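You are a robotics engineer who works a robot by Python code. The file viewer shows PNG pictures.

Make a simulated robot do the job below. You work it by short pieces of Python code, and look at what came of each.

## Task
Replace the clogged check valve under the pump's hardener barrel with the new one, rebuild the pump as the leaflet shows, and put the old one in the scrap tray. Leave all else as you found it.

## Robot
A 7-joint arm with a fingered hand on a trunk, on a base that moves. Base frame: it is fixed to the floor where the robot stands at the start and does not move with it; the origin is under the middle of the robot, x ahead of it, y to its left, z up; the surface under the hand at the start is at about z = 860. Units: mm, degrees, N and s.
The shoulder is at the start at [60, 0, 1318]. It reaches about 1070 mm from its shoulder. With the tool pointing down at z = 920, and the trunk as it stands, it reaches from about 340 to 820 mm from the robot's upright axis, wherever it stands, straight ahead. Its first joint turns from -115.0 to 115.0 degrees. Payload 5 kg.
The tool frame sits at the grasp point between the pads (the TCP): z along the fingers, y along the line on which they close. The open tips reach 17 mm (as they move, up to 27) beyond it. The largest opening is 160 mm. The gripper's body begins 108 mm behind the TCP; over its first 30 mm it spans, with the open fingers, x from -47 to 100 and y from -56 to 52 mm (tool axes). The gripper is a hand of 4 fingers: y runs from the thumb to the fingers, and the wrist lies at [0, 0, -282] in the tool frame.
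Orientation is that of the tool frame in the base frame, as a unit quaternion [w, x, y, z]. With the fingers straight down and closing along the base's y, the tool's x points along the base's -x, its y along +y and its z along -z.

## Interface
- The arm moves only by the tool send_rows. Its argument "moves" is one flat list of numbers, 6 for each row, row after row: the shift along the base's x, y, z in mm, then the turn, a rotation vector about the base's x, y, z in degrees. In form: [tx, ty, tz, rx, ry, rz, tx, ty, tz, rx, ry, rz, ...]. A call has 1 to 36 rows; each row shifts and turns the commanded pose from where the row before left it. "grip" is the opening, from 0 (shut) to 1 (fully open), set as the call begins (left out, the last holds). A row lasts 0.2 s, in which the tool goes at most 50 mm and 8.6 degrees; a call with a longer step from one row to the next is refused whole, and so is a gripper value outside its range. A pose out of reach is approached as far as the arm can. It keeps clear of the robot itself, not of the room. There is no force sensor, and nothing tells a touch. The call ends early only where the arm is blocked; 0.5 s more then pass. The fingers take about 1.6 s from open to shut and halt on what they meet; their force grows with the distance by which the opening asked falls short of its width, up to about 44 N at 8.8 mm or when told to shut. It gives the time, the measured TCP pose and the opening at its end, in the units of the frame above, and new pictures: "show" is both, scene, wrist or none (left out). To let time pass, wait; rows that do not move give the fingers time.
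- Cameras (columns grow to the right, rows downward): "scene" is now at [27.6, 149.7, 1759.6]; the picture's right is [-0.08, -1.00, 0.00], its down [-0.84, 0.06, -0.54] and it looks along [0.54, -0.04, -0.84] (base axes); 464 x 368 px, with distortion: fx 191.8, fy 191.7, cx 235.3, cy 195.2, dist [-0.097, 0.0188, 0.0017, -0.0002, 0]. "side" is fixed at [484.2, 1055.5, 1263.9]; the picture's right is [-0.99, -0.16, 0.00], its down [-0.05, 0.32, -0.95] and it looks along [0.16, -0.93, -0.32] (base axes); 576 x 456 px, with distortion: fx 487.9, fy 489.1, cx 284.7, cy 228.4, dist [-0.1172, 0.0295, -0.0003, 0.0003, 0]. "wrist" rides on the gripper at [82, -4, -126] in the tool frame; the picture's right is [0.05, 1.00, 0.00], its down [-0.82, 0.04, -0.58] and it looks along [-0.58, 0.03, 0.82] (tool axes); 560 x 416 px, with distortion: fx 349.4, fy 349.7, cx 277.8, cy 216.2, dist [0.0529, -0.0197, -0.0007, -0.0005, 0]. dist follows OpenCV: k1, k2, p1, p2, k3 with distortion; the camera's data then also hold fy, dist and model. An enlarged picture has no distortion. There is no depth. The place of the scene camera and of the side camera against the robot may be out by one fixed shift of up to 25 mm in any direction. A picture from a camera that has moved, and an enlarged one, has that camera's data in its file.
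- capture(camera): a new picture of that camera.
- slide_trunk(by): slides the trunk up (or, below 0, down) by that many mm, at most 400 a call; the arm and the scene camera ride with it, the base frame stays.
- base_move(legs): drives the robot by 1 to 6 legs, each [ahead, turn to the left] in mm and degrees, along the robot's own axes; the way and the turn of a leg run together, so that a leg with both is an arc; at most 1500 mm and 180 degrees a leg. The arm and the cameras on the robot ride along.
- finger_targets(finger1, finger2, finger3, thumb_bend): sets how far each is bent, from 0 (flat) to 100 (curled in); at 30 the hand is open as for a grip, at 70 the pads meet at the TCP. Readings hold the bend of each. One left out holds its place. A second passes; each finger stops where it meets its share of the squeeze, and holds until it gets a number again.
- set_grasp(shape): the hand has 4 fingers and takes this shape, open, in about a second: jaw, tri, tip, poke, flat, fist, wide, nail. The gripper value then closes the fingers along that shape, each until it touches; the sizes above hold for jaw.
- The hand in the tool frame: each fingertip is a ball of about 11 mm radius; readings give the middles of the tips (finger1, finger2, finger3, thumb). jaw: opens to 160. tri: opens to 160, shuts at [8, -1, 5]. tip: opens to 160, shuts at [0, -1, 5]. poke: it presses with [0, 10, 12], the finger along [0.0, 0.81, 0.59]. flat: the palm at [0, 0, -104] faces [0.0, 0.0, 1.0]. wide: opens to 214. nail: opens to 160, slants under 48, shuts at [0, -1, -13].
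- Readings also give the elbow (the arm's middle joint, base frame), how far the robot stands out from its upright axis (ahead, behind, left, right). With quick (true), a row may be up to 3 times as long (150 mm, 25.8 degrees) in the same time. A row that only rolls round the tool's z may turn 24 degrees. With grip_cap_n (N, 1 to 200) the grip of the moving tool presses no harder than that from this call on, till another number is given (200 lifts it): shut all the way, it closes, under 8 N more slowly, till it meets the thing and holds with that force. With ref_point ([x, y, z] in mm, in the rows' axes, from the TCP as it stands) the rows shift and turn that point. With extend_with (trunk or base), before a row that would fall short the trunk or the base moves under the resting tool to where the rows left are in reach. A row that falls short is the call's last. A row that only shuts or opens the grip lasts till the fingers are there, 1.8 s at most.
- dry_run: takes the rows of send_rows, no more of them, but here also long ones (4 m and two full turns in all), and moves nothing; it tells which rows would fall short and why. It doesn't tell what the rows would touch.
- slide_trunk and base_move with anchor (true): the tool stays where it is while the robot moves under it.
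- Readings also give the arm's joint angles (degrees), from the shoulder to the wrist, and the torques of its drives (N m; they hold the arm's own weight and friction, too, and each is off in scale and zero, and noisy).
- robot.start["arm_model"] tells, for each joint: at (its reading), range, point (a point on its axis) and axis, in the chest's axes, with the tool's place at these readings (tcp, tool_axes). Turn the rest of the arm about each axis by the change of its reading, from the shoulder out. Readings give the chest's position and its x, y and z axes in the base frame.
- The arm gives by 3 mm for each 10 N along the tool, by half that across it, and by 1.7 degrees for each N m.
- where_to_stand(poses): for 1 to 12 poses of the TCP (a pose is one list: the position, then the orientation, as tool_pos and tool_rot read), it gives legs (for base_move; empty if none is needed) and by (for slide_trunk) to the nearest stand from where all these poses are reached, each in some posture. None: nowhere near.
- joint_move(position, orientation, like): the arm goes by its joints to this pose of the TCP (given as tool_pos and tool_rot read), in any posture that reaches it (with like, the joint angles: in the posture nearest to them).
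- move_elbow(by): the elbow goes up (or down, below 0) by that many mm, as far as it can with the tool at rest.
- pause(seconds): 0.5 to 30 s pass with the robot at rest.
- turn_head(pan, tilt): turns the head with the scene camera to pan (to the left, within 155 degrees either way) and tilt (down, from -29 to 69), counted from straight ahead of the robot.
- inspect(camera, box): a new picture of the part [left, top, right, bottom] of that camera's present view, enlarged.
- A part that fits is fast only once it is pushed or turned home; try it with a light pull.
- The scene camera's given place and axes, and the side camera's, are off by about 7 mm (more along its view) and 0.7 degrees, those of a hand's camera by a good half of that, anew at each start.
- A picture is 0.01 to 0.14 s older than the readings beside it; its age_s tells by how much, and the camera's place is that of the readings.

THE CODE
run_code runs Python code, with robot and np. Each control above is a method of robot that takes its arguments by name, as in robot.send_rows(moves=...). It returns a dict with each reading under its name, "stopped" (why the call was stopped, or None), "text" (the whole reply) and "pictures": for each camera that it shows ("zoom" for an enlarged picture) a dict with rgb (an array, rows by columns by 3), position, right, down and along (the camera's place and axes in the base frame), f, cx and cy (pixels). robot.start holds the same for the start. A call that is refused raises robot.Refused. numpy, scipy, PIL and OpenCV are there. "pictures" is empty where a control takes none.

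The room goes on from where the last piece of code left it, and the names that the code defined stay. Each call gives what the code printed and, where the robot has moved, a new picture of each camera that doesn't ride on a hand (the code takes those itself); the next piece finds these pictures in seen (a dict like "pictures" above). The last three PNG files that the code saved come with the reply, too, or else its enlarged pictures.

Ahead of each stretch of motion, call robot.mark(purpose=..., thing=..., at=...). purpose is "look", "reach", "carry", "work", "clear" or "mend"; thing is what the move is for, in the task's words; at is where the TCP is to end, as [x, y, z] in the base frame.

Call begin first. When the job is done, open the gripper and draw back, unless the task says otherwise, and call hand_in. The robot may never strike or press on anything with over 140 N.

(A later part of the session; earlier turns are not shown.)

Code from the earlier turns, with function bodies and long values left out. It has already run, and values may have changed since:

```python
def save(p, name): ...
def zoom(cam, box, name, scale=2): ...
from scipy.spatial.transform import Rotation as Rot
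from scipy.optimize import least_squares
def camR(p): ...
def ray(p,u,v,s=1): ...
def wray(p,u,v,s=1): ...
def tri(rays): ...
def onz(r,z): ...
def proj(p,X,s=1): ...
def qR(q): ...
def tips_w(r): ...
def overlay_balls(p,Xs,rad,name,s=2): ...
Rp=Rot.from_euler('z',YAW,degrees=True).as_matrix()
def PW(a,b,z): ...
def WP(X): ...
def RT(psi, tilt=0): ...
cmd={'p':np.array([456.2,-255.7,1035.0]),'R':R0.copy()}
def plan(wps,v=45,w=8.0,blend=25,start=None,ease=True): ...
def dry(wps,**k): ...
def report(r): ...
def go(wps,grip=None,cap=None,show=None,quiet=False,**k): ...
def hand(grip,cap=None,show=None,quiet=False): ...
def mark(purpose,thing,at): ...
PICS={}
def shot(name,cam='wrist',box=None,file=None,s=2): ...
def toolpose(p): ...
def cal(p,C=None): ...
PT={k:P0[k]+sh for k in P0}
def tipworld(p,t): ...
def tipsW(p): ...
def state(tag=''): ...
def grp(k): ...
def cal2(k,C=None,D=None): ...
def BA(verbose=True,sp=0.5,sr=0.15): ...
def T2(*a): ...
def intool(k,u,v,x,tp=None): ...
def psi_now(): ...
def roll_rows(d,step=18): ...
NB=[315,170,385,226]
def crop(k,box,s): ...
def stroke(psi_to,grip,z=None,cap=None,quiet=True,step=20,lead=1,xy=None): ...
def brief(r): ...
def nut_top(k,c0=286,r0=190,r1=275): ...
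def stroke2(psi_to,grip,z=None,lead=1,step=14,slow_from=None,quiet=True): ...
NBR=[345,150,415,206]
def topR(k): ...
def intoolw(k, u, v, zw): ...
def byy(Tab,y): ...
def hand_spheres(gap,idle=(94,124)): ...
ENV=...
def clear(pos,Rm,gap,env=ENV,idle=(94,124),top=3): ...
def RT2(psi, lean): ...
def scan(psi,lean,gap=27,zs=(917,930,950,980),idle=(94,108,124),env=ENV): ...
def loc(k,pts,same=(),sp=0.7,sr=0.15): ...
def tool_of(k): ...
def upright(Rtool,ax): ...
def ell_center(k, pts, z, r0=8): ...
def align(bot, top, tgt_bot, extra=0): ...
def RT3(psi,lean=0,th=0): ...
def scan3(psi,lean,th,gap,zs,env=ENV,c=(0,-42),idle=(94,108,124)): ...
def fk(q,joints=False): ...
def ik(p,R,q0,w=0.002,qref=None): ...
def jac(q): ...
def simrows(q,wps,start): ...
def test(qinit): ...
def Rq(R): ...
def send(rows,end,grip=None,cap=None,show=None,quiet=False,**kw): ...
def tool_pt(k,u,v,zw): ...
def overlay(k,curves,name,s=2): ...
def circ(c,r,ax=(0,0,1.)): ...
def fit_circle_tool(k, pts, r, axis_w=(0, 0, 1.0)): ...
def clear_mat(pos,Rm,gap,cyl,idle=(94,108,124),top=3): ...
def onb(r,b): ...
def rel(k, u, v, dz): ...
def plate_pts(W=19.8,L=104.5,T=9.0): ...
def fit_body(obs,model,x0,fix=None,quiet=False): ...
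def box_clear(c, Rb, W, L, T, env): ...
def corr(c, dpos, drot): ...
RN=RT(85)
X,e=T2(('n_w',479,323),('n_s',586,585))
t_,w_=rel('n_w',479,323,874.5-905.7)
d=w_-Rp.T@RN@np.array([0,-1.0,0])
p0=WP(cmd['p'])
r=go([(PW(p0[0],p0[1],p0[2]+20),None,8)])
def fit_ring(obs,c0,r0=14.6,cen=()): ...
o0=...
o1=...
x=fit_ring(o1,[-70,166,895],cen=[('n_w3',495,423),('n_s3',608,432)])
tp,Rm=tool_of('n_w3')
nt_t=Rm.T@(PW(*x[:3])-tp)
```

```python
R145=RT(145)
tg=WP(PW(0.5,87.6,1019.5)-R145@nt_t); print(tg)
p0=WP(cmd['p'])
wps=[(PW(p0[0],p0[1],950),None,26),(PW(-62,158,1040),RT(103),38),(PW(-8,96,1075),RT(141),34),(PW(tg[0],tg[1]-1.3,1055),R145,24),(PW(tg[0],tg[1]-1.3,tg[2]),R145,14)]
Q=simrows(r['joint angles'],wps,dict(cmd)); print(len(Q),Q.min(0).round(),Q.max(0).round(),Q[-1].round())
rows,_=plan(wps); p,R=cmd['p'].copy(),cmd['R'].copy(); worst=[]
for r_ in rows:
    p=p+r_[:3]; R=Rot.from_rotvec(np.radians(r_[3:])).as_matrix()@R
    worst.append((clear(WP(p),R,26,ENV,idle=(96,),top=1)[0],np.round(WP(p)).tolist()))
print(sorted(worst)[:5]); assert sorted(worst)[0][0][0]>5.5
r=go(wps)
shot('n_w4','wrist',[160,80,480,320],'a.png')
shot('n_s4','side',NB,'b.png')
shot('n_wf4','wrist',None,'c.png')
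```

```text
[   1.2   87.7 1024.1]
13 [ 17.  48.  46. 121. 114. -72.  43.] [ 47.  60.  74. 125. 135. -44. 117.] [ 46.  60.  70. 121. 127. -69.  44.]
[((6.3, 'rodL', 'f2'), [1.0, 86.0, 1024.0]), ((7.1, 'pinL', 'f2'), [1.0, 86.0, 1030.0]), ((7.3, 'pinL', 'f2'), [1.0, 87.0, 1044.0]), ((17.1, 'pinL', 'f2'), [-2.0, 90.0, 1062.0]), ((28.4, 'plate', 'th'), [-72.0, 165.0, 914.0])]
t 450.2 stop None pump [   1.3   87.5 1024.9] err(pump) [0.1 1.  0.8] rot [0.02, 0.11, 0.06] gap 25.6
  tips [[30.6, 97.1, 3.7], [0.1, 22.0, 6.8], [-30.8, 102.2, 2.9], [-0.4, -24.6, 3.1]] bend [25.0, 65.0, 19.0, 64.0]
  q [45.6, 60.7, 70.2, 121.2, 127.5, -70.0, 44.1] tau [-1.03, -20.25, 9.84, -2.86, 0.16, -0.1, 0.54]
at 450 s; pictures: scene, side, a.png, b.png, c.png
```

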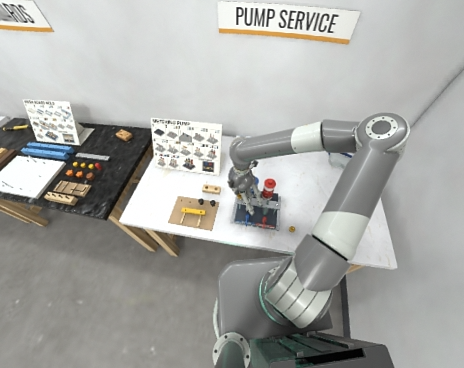

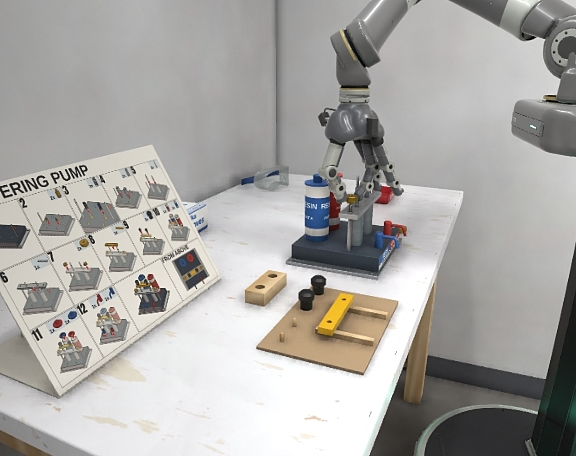

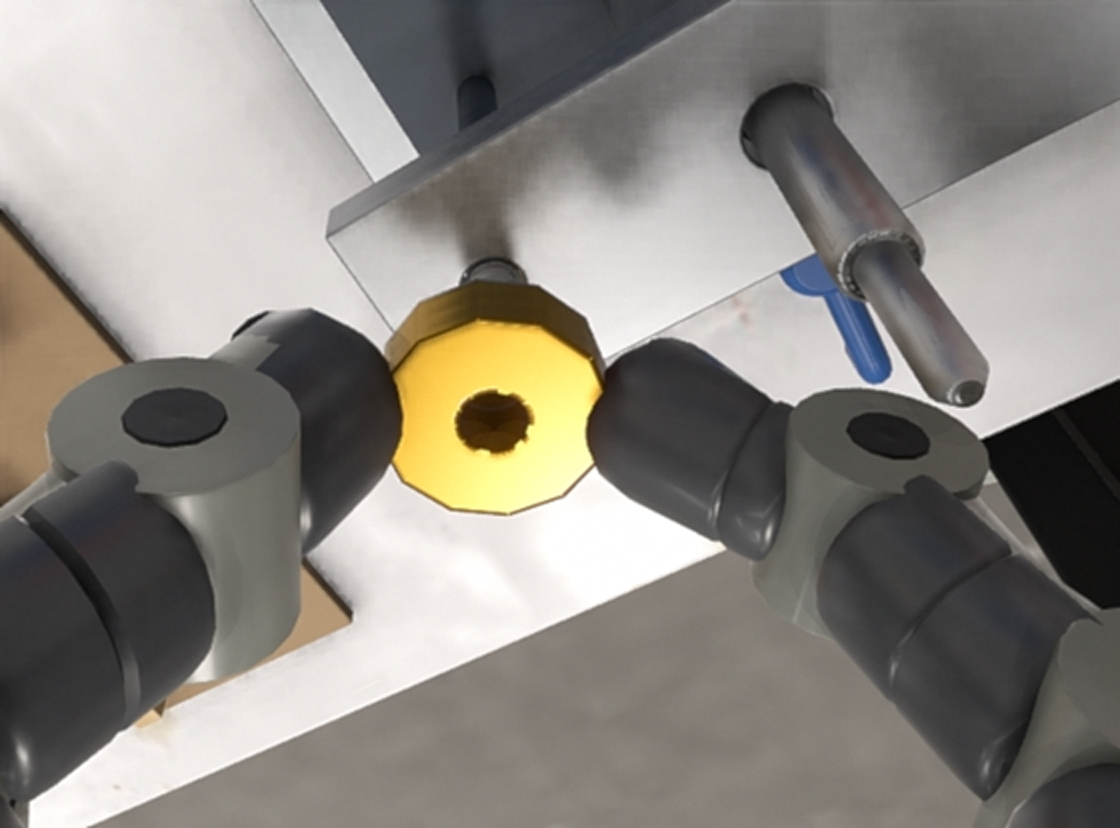

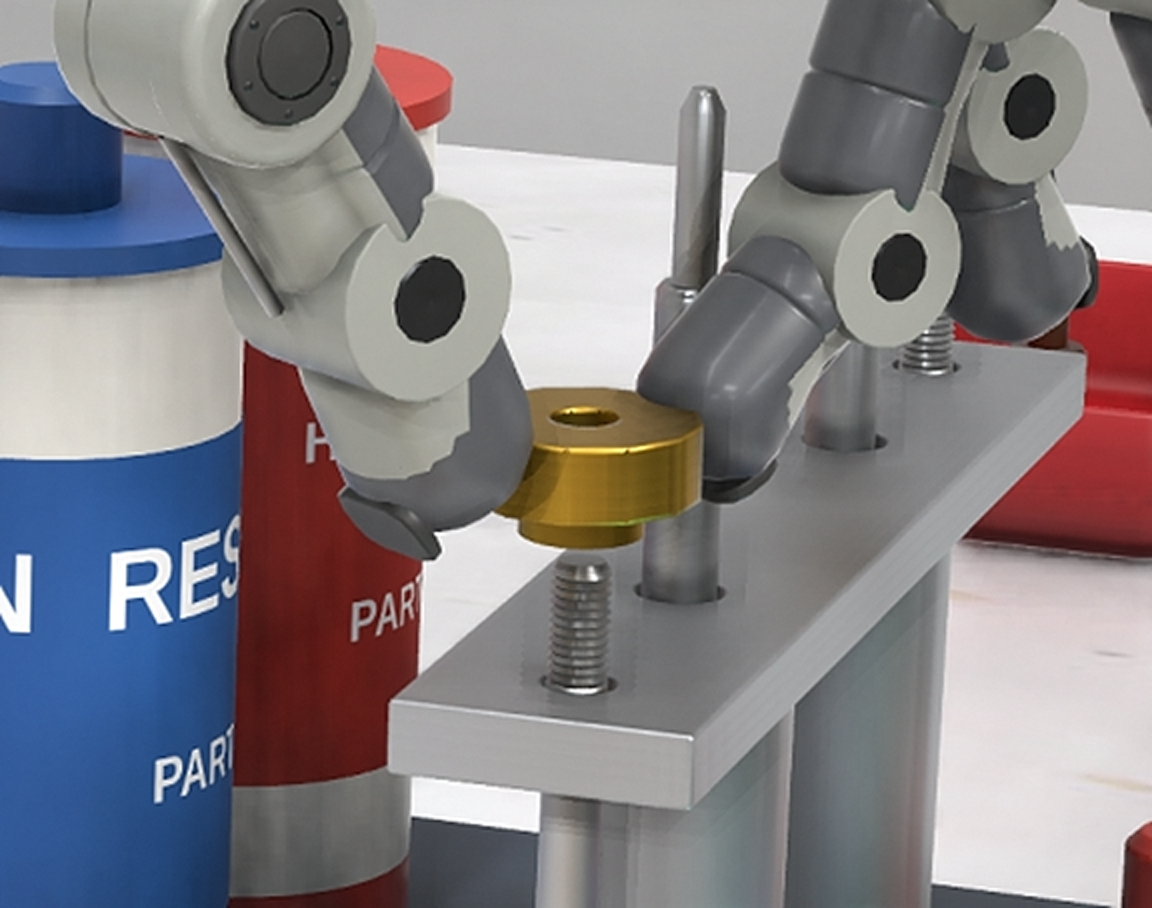

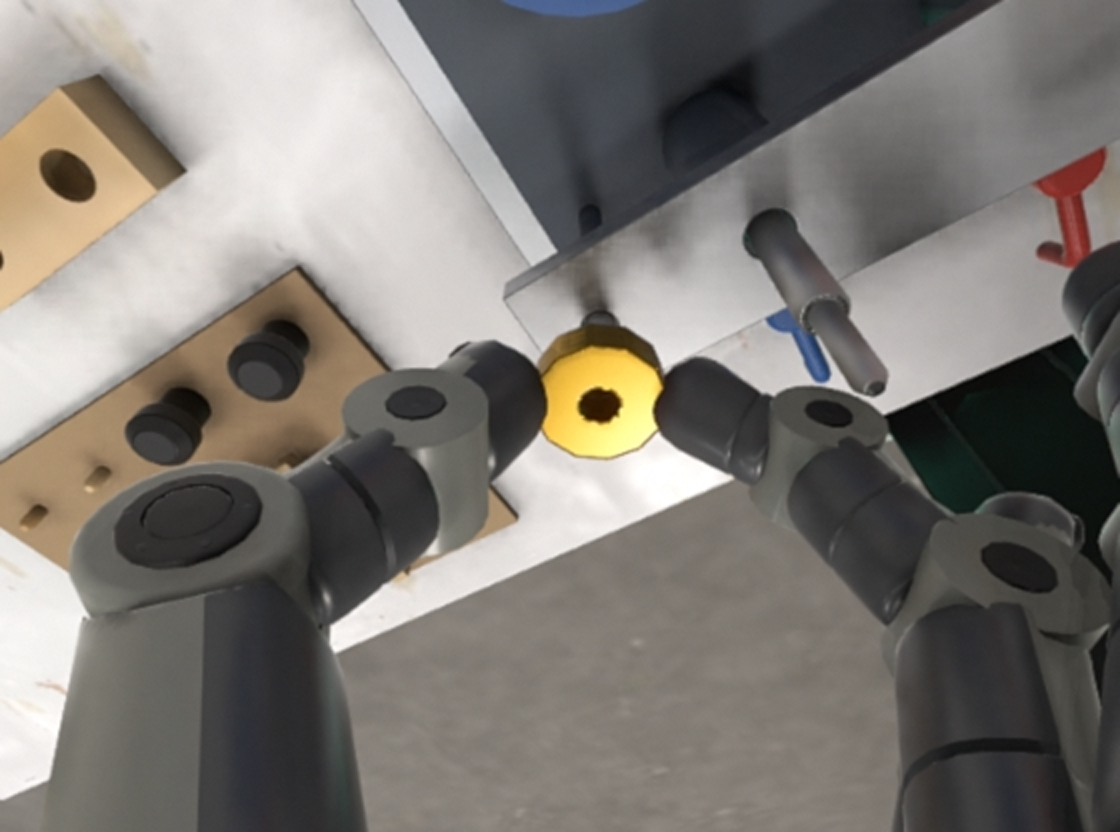

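```python
print('resin pin side',onb(wray(cal2('n_s4'),704,90,2),41.3),'tie tip side',onb(wray(cal2('n_s4'),583,560,2),87.6))
PT['plBL']=PW(19.65,104.4,984.2); PT['h3']=PW(0.1,42,984.2)
loc('n_w4',[('pinL',966,393),('plBL',328,236),('holeR',68,176,'n_wf4')],same=['n_wf4'])
c,rr=ell_center('n_w4',[(459,282),(466,267),(480,259),(495,257),(512,261),(524,272),(528,282)],984.2,5); print('plate hole',WP(c),rr)
o1=[('n_w4',)+p for p in [(478,320),(541,323),(590,358),(566,496),(511,516),(447,510),(403,481),(421,342)]]+[('n_s4',)+p for p in [(563,450),(626,451),(682,441),(703,424),(556,388),(614,390)]]
x=fit_ring(o1,[0,88,1019],cen=[('n_w4',494,423),('n_s4',585,416)])
print('boss bottom side',onb(wray(cal2('n_s4'),580,531,2),x[1]))
print(WP(tool_of('n_w4')[0]),WP(cmd['p']))
```

```text
resin pin side [   0.3   41.3 1051.3] tie tip side [   0.4   87.6 1000.3]
loc n_w4 [0.89, 0.12, 0.94] [0.18, -0.08, -0.04] res [0.24, -0.26, -0.26, 0.36, -0.06, -0.09]
plate hole [  0.   88.  984.2] 5.239978227336939
ring [0.23, 89.35, 1019.21, 0.5, 0.76, 14.84] rms 0.14
boss bottom side [   0.4   89.4 1004.6]
[   1.6   89.3 1024.9] [   1.2   86.4 1024.1]
at 450 s; pictures: none, as the robot has not moved
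```

```python
p0=WP(cmd['p'])
r=go([(PW(p0[0]+0.1,p0[1]-1.5,p0[2]-1.5),None,2),(PW(p0[0]+0.1,p0[1]-1.5,p0[2]-9),None,2.5)],blend=0.7)
shot('n_w5','wrist',[160,80,480,320],'a.png')
shot('n_s5','side',NB,'b.png')
```

```text
t 451.9 stop None pump [   1.5   86.9 1014.7] err(pump) [ 0.2  2.  -0.4] rot [0.02, 0.11, 0.06] gap 25.6
  tips [[30.6, 97.1, 3.7], [0.1, 22.0, 6.8], [-30.8, 102.2, 2.9], [-0.4, -24.6, 3.1]] bend [25.0, 65.0, 19.0, 64.0]
  q [45.4, 61.9, 69.2, 121.2, 125.7, -69.6, 44.7] tau [-0.74, -20.43, 10.05, -2.64, 0.09, -0.09, 0.42]
at 452 s; pictures: scene, side, a.png, b.png
```

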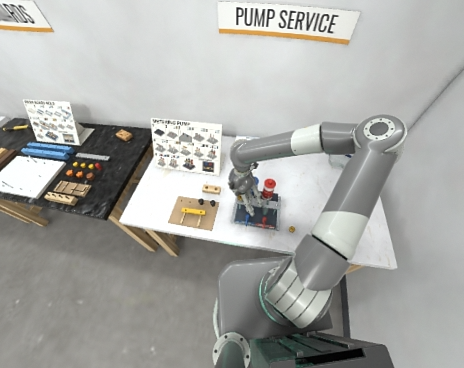

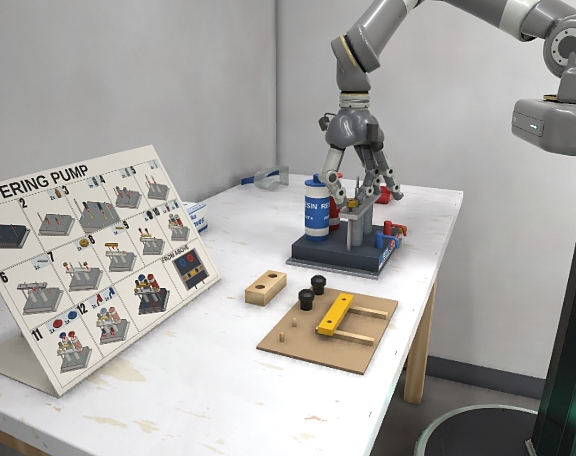

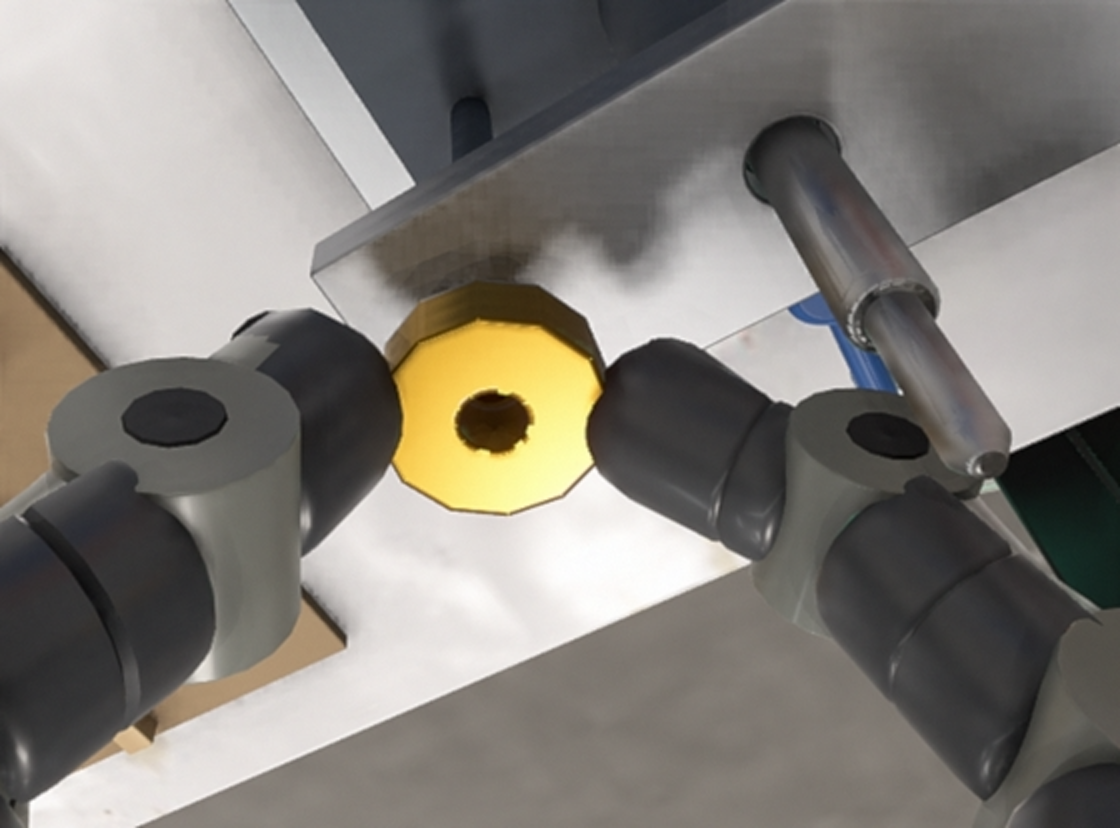

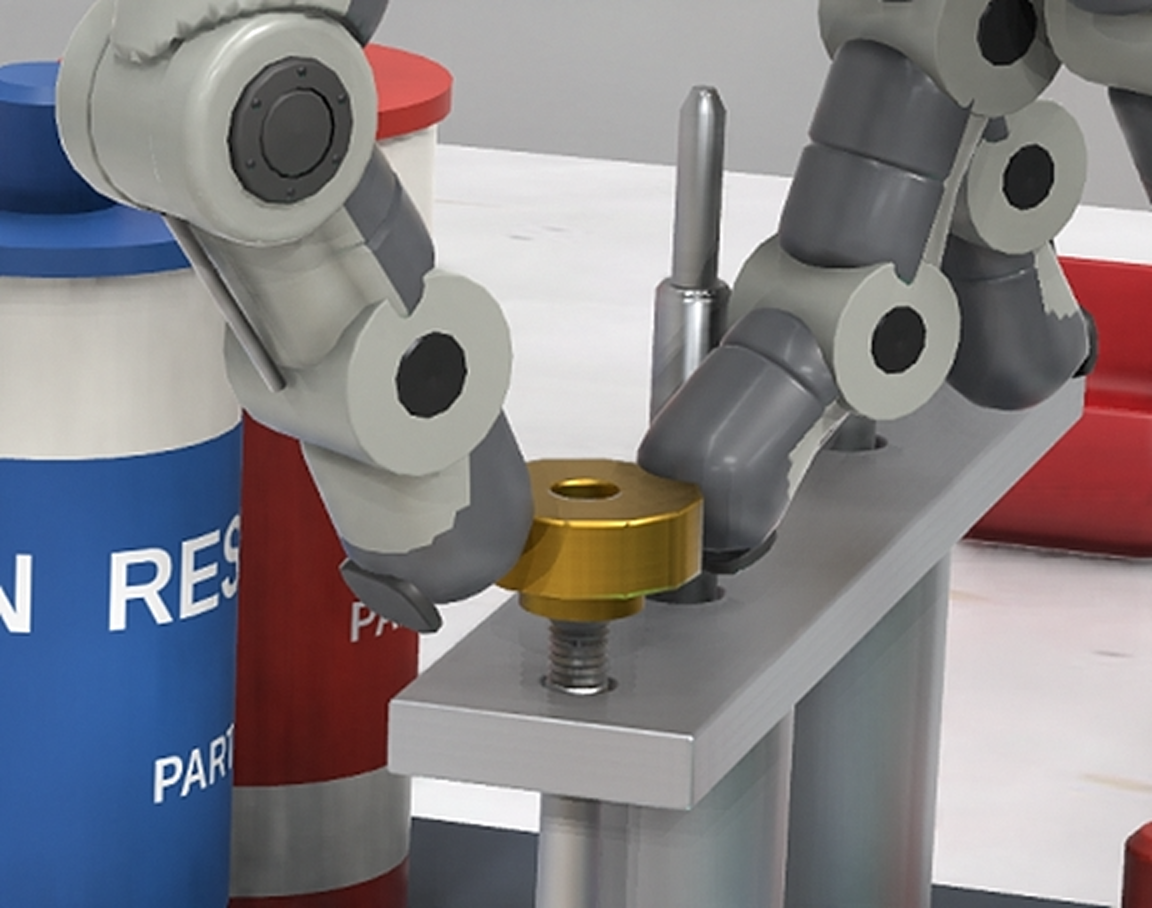

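```python
p0=WP(cmd['p'])
r=go([(PW(p0[0],p0[1],1008.0),None,2.5)])
shot('n_w6','wrist',[160,80,480,320],'a.png')
shot('n_s6','side',NB,'b.png')
print(nut_top('n_s5'),nut_top('n_s6'),'height over seat',(269.21-nut_top('n_s6'))/3.85)
```

```text
t 452.9 stop None pump [   2.4   87.6 1009. ] err(pump) [1.1 2.7 1. ] rot [0.02, 0.11, 0.06] gap 25.6
  tips [[30.6, 97.1, 3.7], [0.1, 22.0, 6.8], [-30.8, 102.2, 2.9], [-0.4, -24.6, 3.1]] bend [25.0, 65.0, 19.0, 64.0]
  q [45.0, 62.3, 68.5, 121.2, 124.8, -69.1, 44.8] tau [-1.19, -20.65, 9.18, -1.87, 0.07, -0.05, 0.4]
229.02678571428572 250.01357466063348 height over seat 4.986084503731558
at 453 s; pictures: scene, side, a.png, b.png
```

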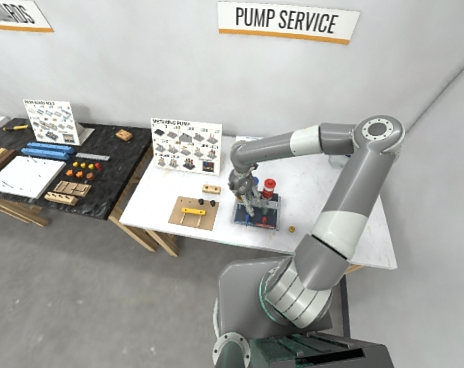

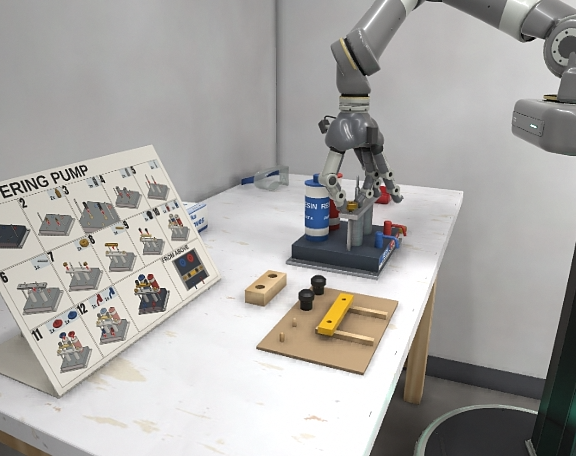

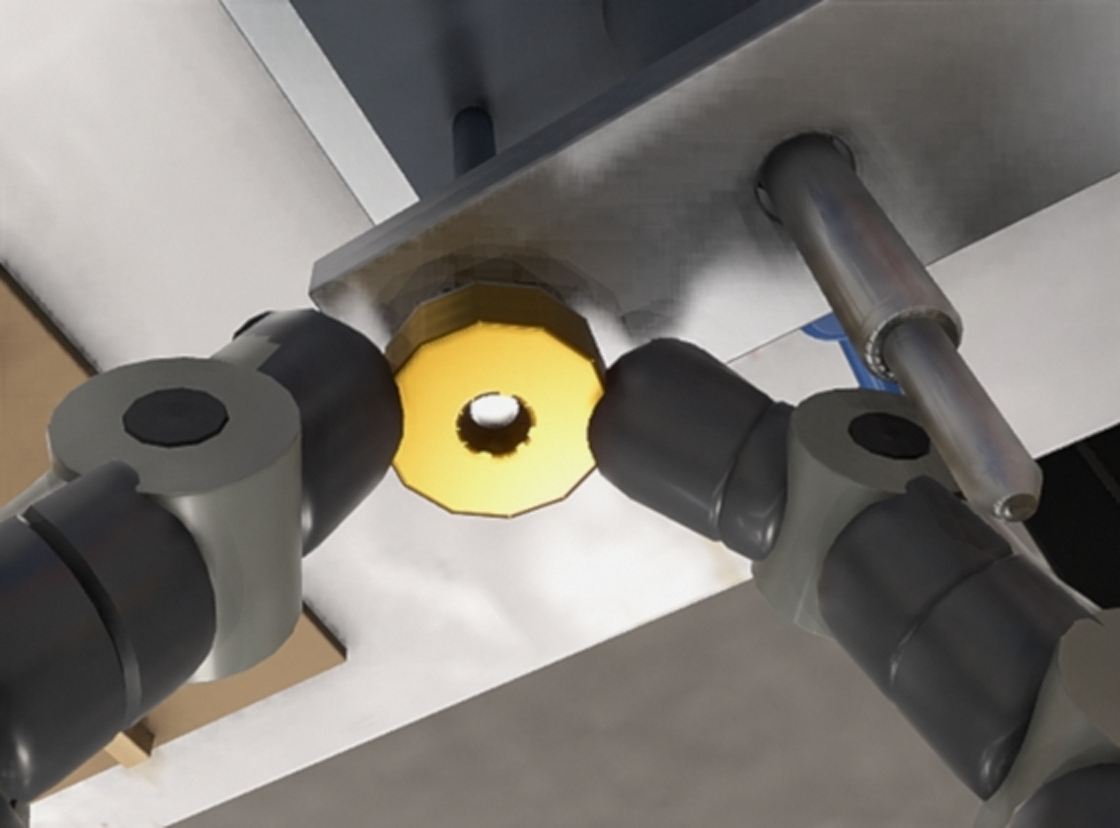

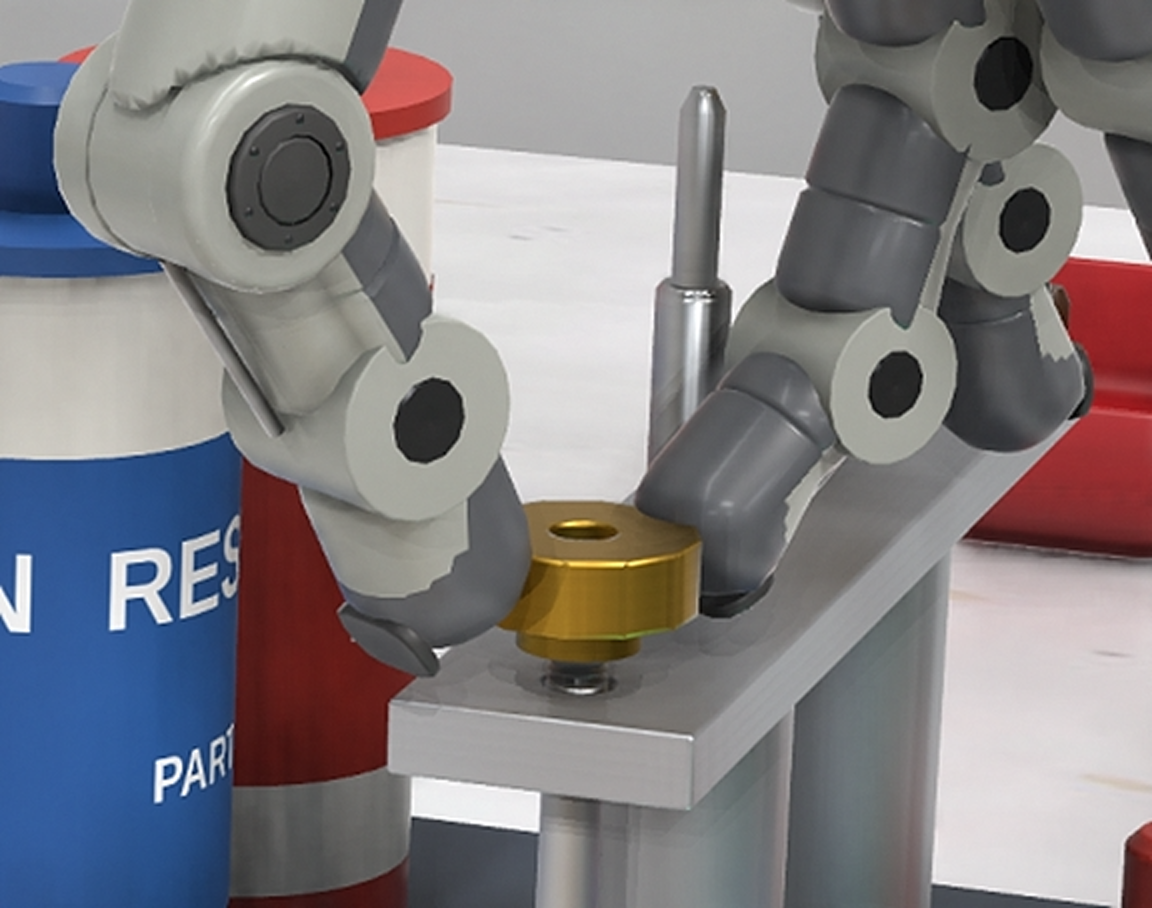

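```python
mark('work','left brass nut',PW(0.4,87.6,1003))
r=stroke(35,None,z=1007.5,step=13.5,lead=0,xy=(0.0,85.5)); report(r)
shot('n_w7','wrist',[160,80,480,320],'a.png')
shot('n_s7','side',NB,'b.png')
print('height over seat',(269.21-nut_top('n_s7'))/3.85)
```

```text
t 455.2 stop None pump [  -0.4   87.9 1009.2] err(pump) [-0.4  2.4  1.7] rot [0.05, -0.1, -0.25] gap 25.6
  tips [[30.6, 97.1, 3.7], [0.1, 22.0, 6.8], [-30.8, 102.2, 2.9], [-0.4, -24.6, 3.1]] bend [25.0, 65.0, 19.0, 64.0]
  q [31.2, 43.9, 48.3, 121.6, 137.6, -46.0, 136.6] tau [-0.27, -19.77, 6.17, -4.11, 0.26, 0.26, 0.43]
height over seat 24.128366370471618
at 455 s; pictures: scene, side, a.png, b.png
```

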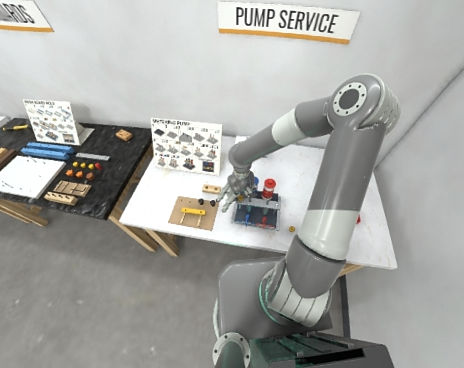

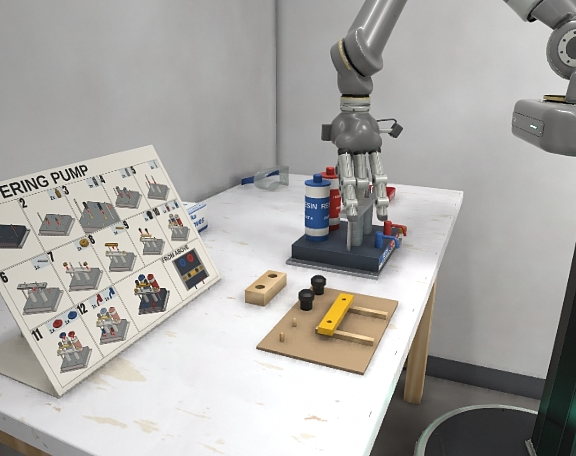

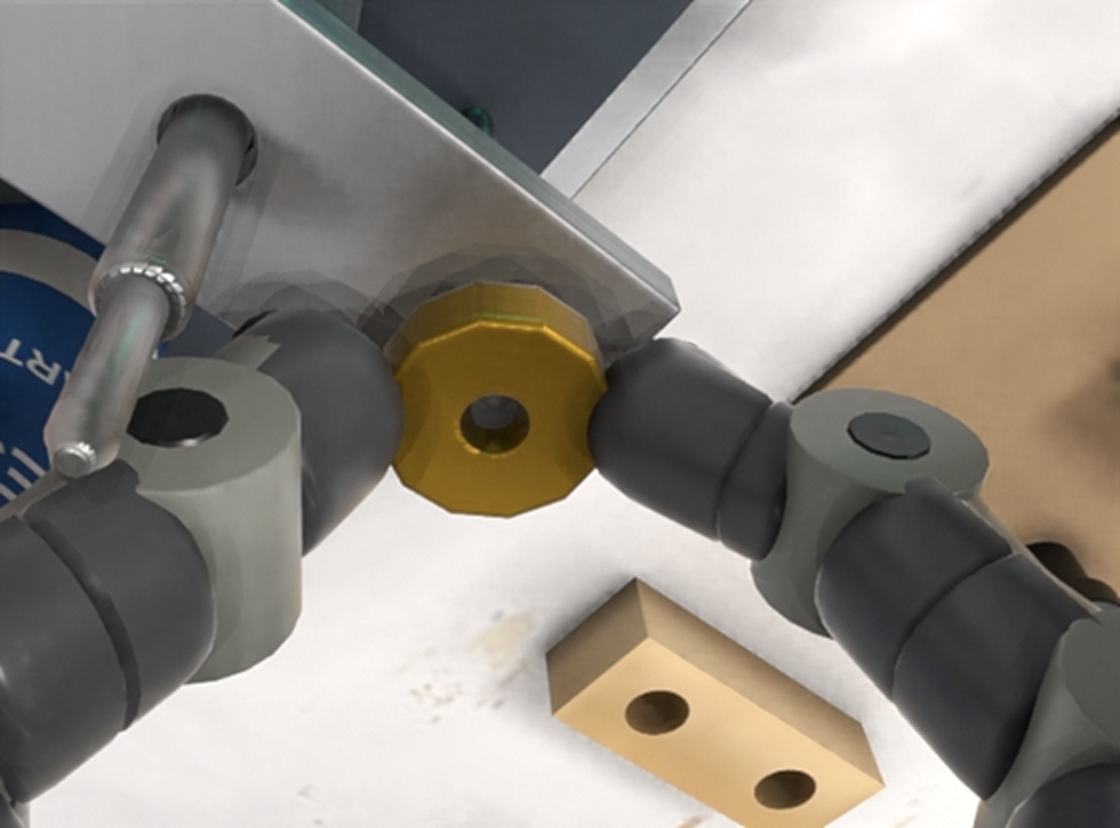

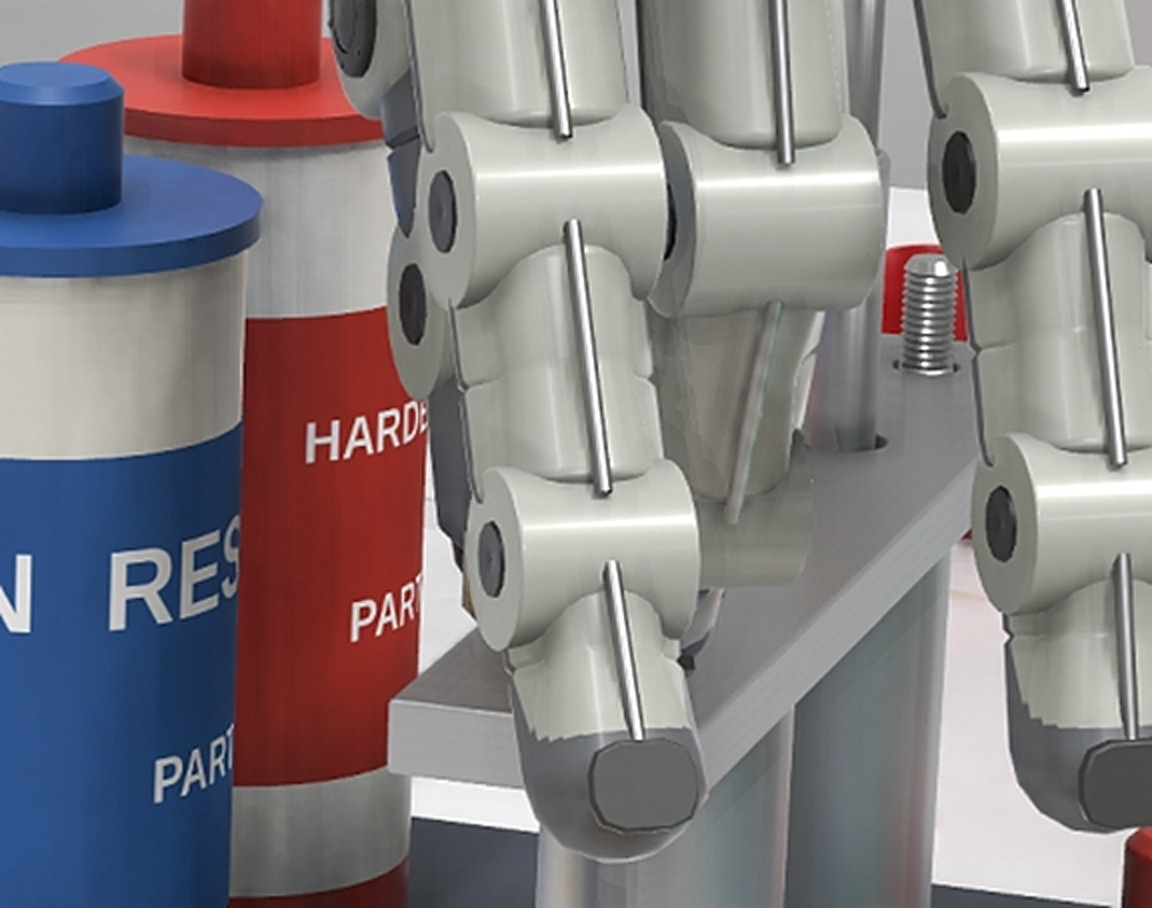

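```python
r=stroke2(145,0.235,z=1006.0,lead=1,step=14); brief(r)
shot('n_w8','wrist',[160,80,480,320],'a.png')
shot('n_s8','side',NB,'b.png')
print('height over seat',(269.21-nut_top('n_s8'))/3.85, r['joint angles'])
```

```text
t 458.4 pump [  -0.    87.8 1006.4] dz 0.4 gap 38.1 f2 [1.0, 29.3, 6.2] th [0.3, -31.5, 4.0] tau7 0.39 q7 45.2
height over seat 4.637962037962033 [44.9, 62.8, 68.6, 121.2, 124.4, -69.6, 45.2]
at 458 s; pictures: scene, side, a.png, b.png
```

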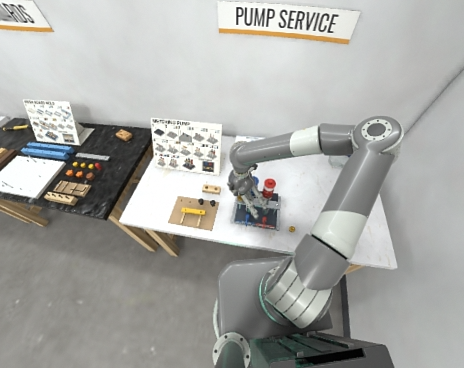

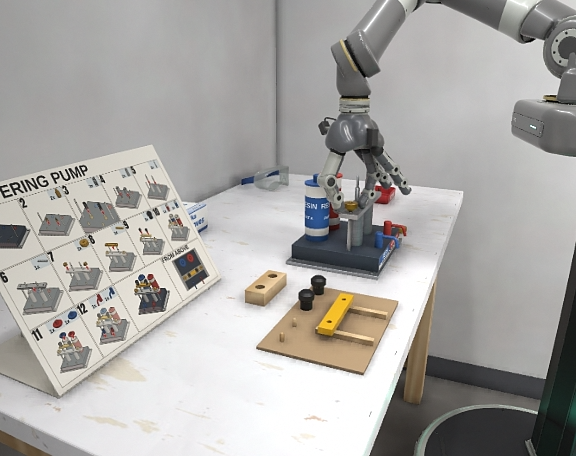

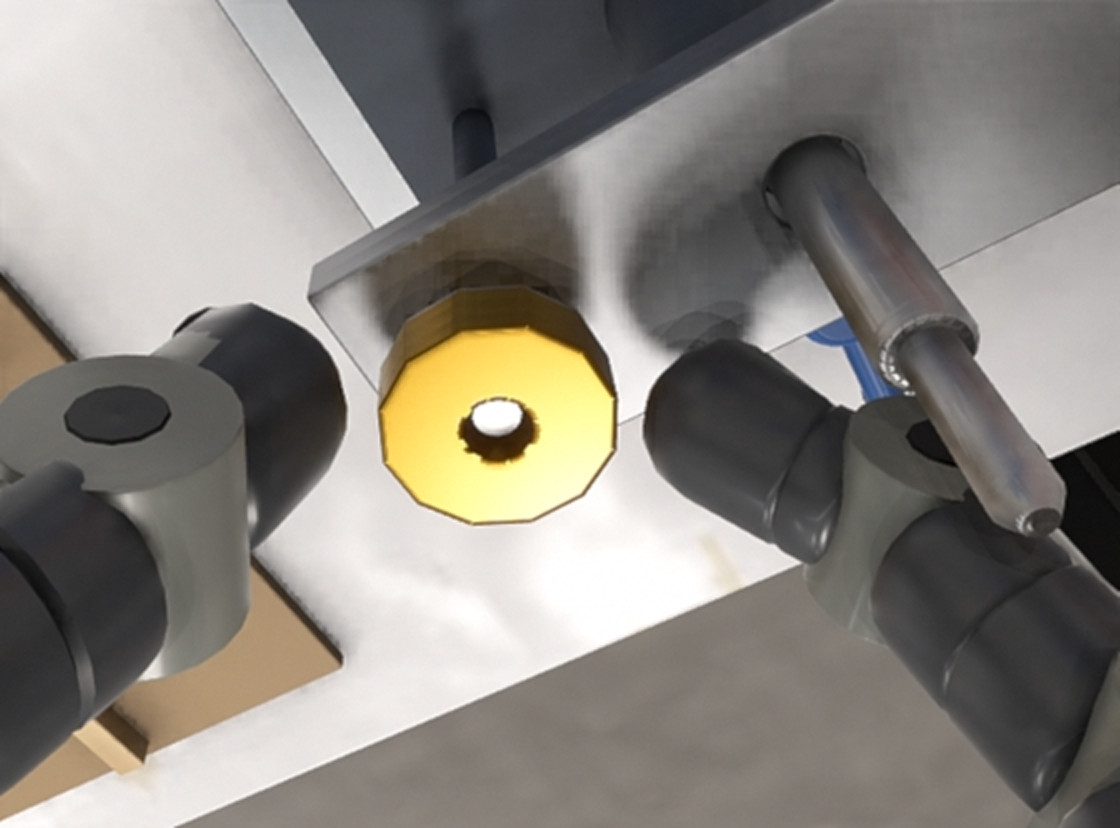

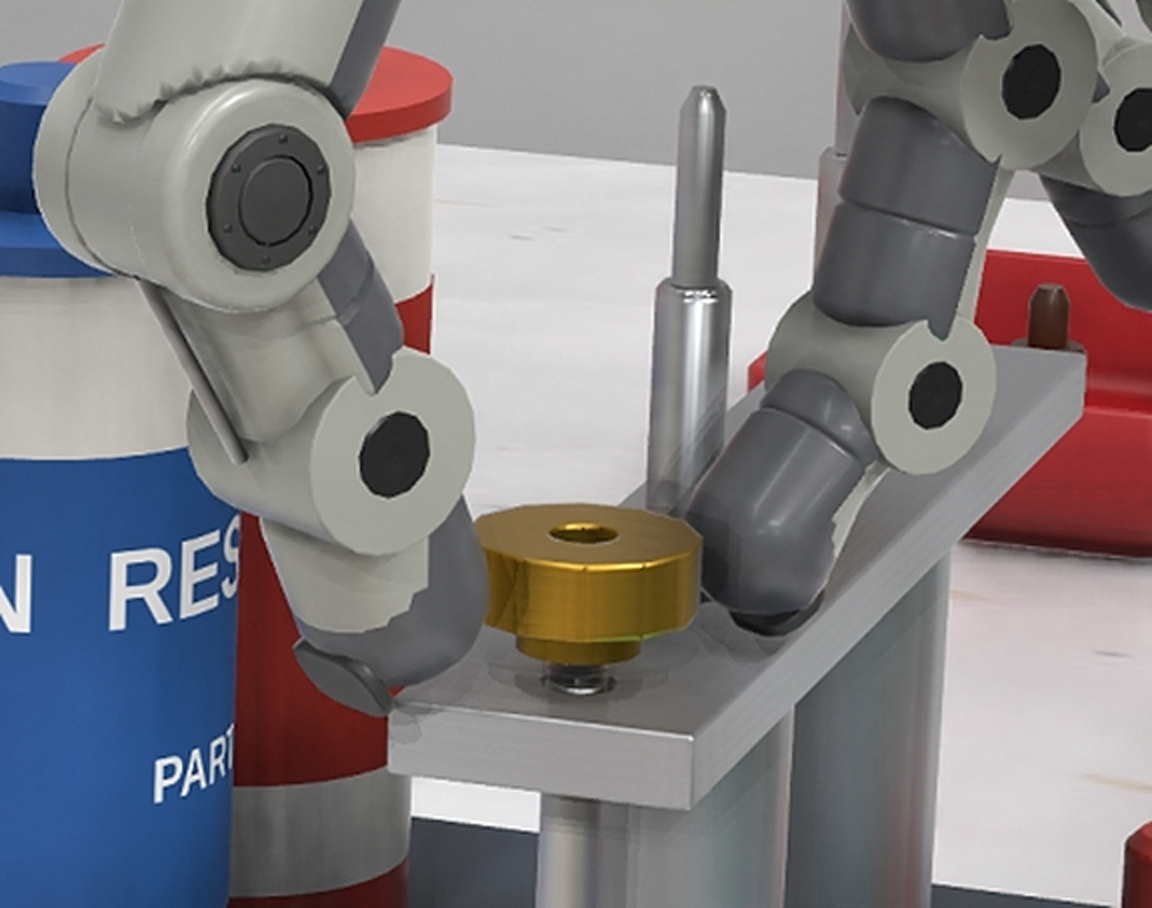

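```python
def cycle(side,h,zfloor=1004.2,hi=145,lo=35,grip=0.1,tag='c'):
    box,topf,seat,ppm=(NB,nut_top,269.21,3.85) if side=='L' else (NBR,topR,284.1,3.37)
    z1=max(zfloor-0.3,cmd['p'][2]-0.6)
    r1=stroke2(lo,grip,z=z1,lead=2,step=14)
    zg=max(zfloor,1001.6+h-0.38)
    r2=stroke2(hi,0.235,z=zg,lead=1,step=14)
    shot(tag,'side',box); hn=(seat-topf(tag))/ppm
    e1=WP(r1['tool_pos'])-WP(cmd['p']); e2=WP(r2['tool_pos'])-WP(cmd['p'])
    print('t',r2['time'],'h %.2f'%hn,'adv %.2f'%(h-hn),'gap',r1['finger_gap'],r2['finger_gap'],'tau7',r1['joint torques'][6],'err',np.round(e1,1),np.round(e2,1))
    return hn
hL=4.64
for i in range(6):
    hn=cycle('L',hL); adv=hL-hn; hL=hn
    if adv<0.2 or adv>0.6: break
shot('n_w9','wrist',[160,80,480,320],'a.png')
shot('n_s9','side',NB,'b.png')
```

```text
t 464.9 h 4.21 adv 0.43 gap 27.0 37.8 tau7 0.44 err [0.2 2.3 0. ] [-0.3  2.   0.3]
t 471.3 h 3.81 adv 0.41 gap 25.8 37.4 tau7 0.31 err [0.3 2.  0.2] [-0.1  1.3  0.4]
t 477.9 h 3.55 adv 0.26 gap 25.6 37.5 tau7 0.33 err [ 0.6  2.1 -0.3] [1.4 1.3 0.1]
t 484.3 h 3.10 adv 0.45 gap 25.8 38.0 tau7 0.37 err [ 1.9  0.4 -0.3] [-0.3  1.1  0.6]
t 490.8 h 2.73 adv 0.37 gap 26.0 37.1 tau7 0.36 err [1.1 2.8 0.2] [ 0.7  2.  -0.4]
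t 497.2 h 2.43 adv 0.30 gap 25.7 38.4 tau7 0.39 err [ 0.1  2.4 -2.5] [ 0.7  0.6 -0.2]
at 497 s; pictures: scene, side, a.png, b.png
```

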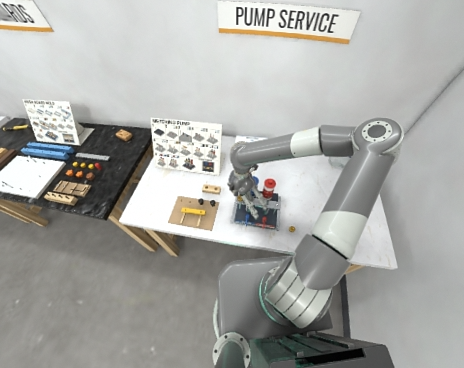

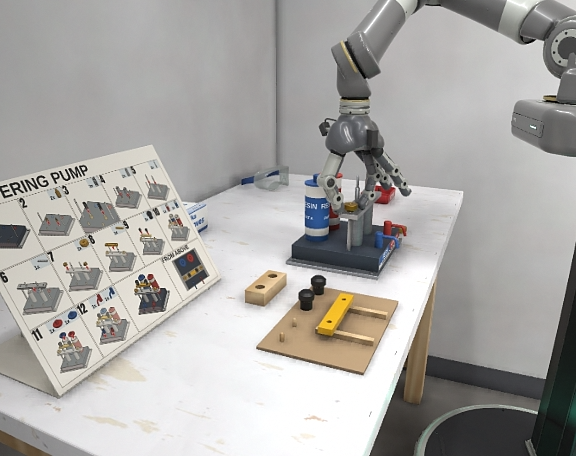

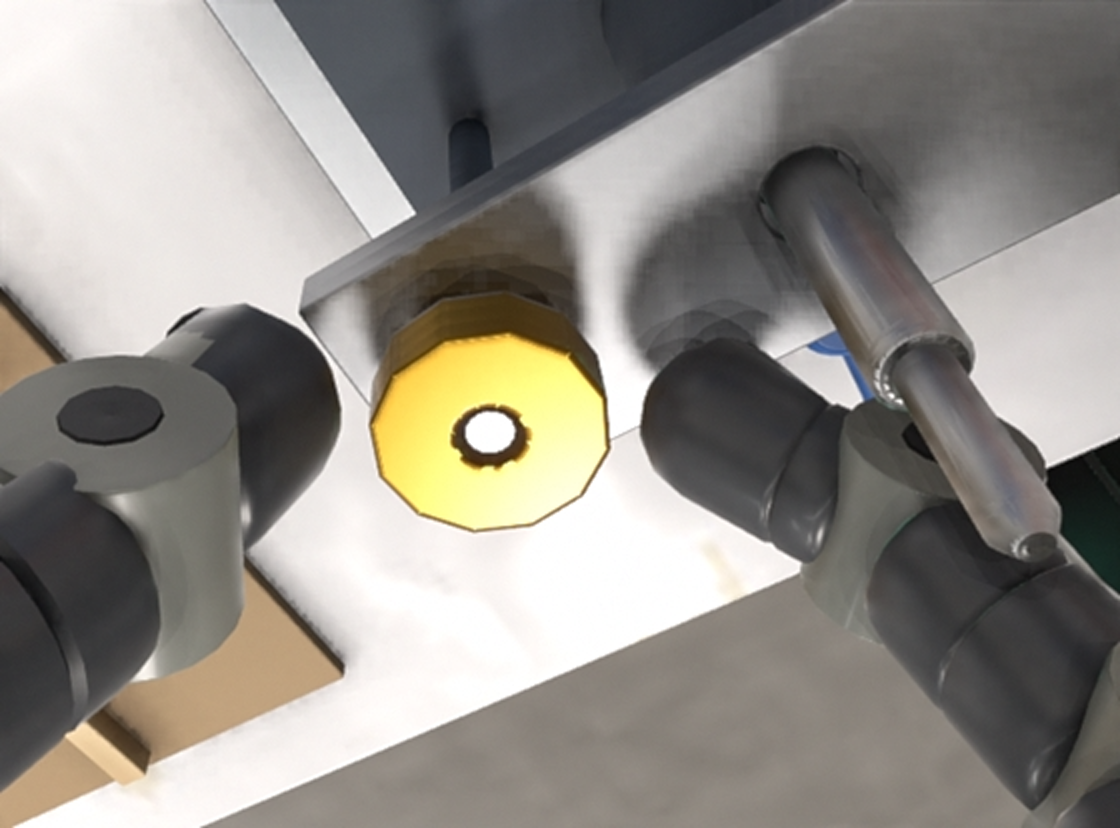

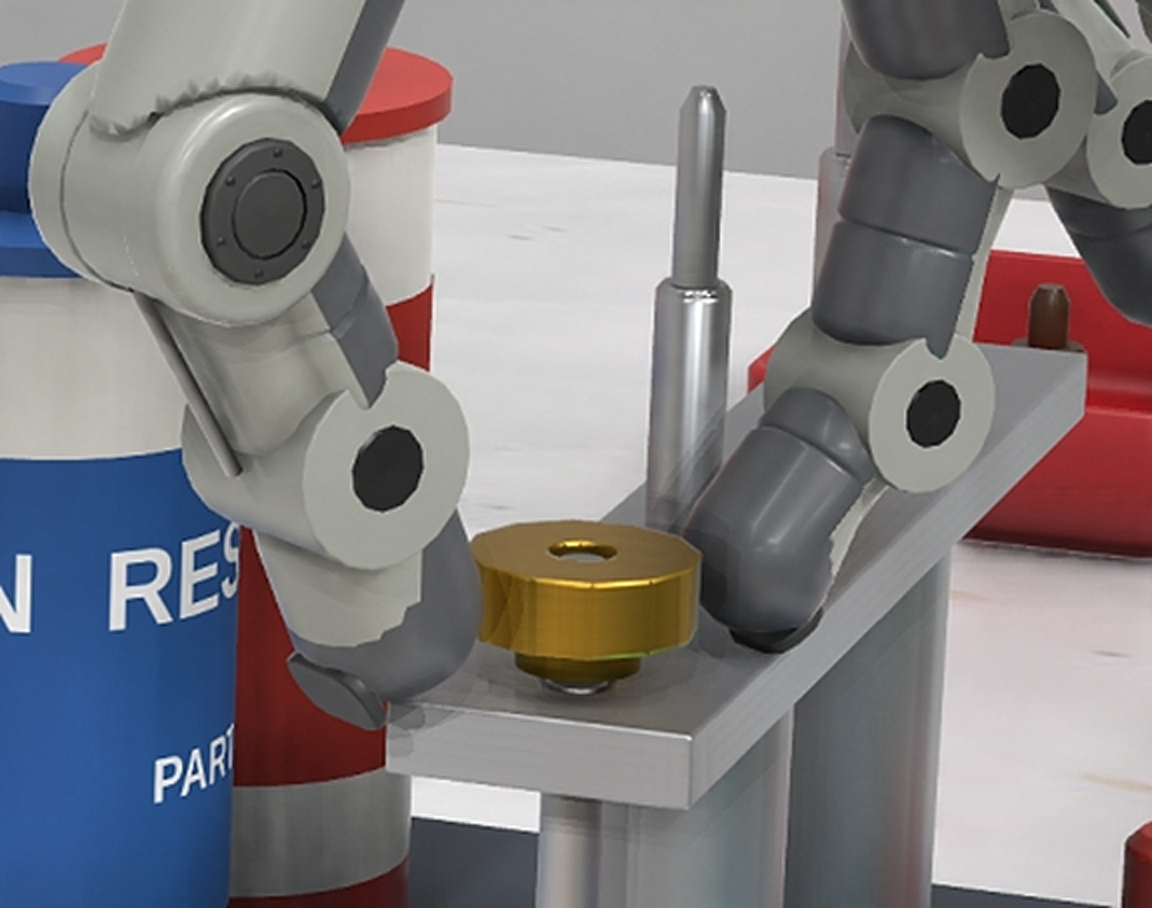

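```python
for i in range(6):
    hn=cycle('L',hL,zfloor=1004.0); adv=hL-hn; hL=hn
    if adv<0.2 or adv>0.6 or hL<0.42: break
shot('n_w10','wrist',[160,80,480,320],'a.png')
shot('n_s10','side',NB,'b.png')
```

```text
t 504.1 h 1.98 adv 0.45 gap 26.1 38.3 tau7 0.34 err [ 0.4  1.7 -1.6] [1.2 2.4 1.3]
t 511.4 h 1.70 adv 0.28 gap 26.6 35.4 tau7 0.39 err [ 1.1  2.1 -0.3] [2.  1.1 0.8]
t 517.9 h 1.25 adv 0.45 gap 23.3 36.9 tau7 0.42 err [0.3 1.5 0.2] [0.5 2.1 0.6]
t 524.8 h 0.90 adv 0.36 gap 25.8 37.5 tau7 0.41 err [ 2.   1.9 -0.2] [0.9 0.1 0.8]
t 532.0 h 0.60 adv 0.30 gap 25.7 37.4 tau7 0.45 err [ 1.8  2.4 -1.5] [-0.4  1.5  1.1]
t 538.3 h 0.16 adv 0.44 gap 27.3 36.1 tau7 0.46 err [ 1.   1.5 -0.5] [ 0.5  1.8 -0.2]
at 538 s; pictures: scene, side, a.png, b.png
```

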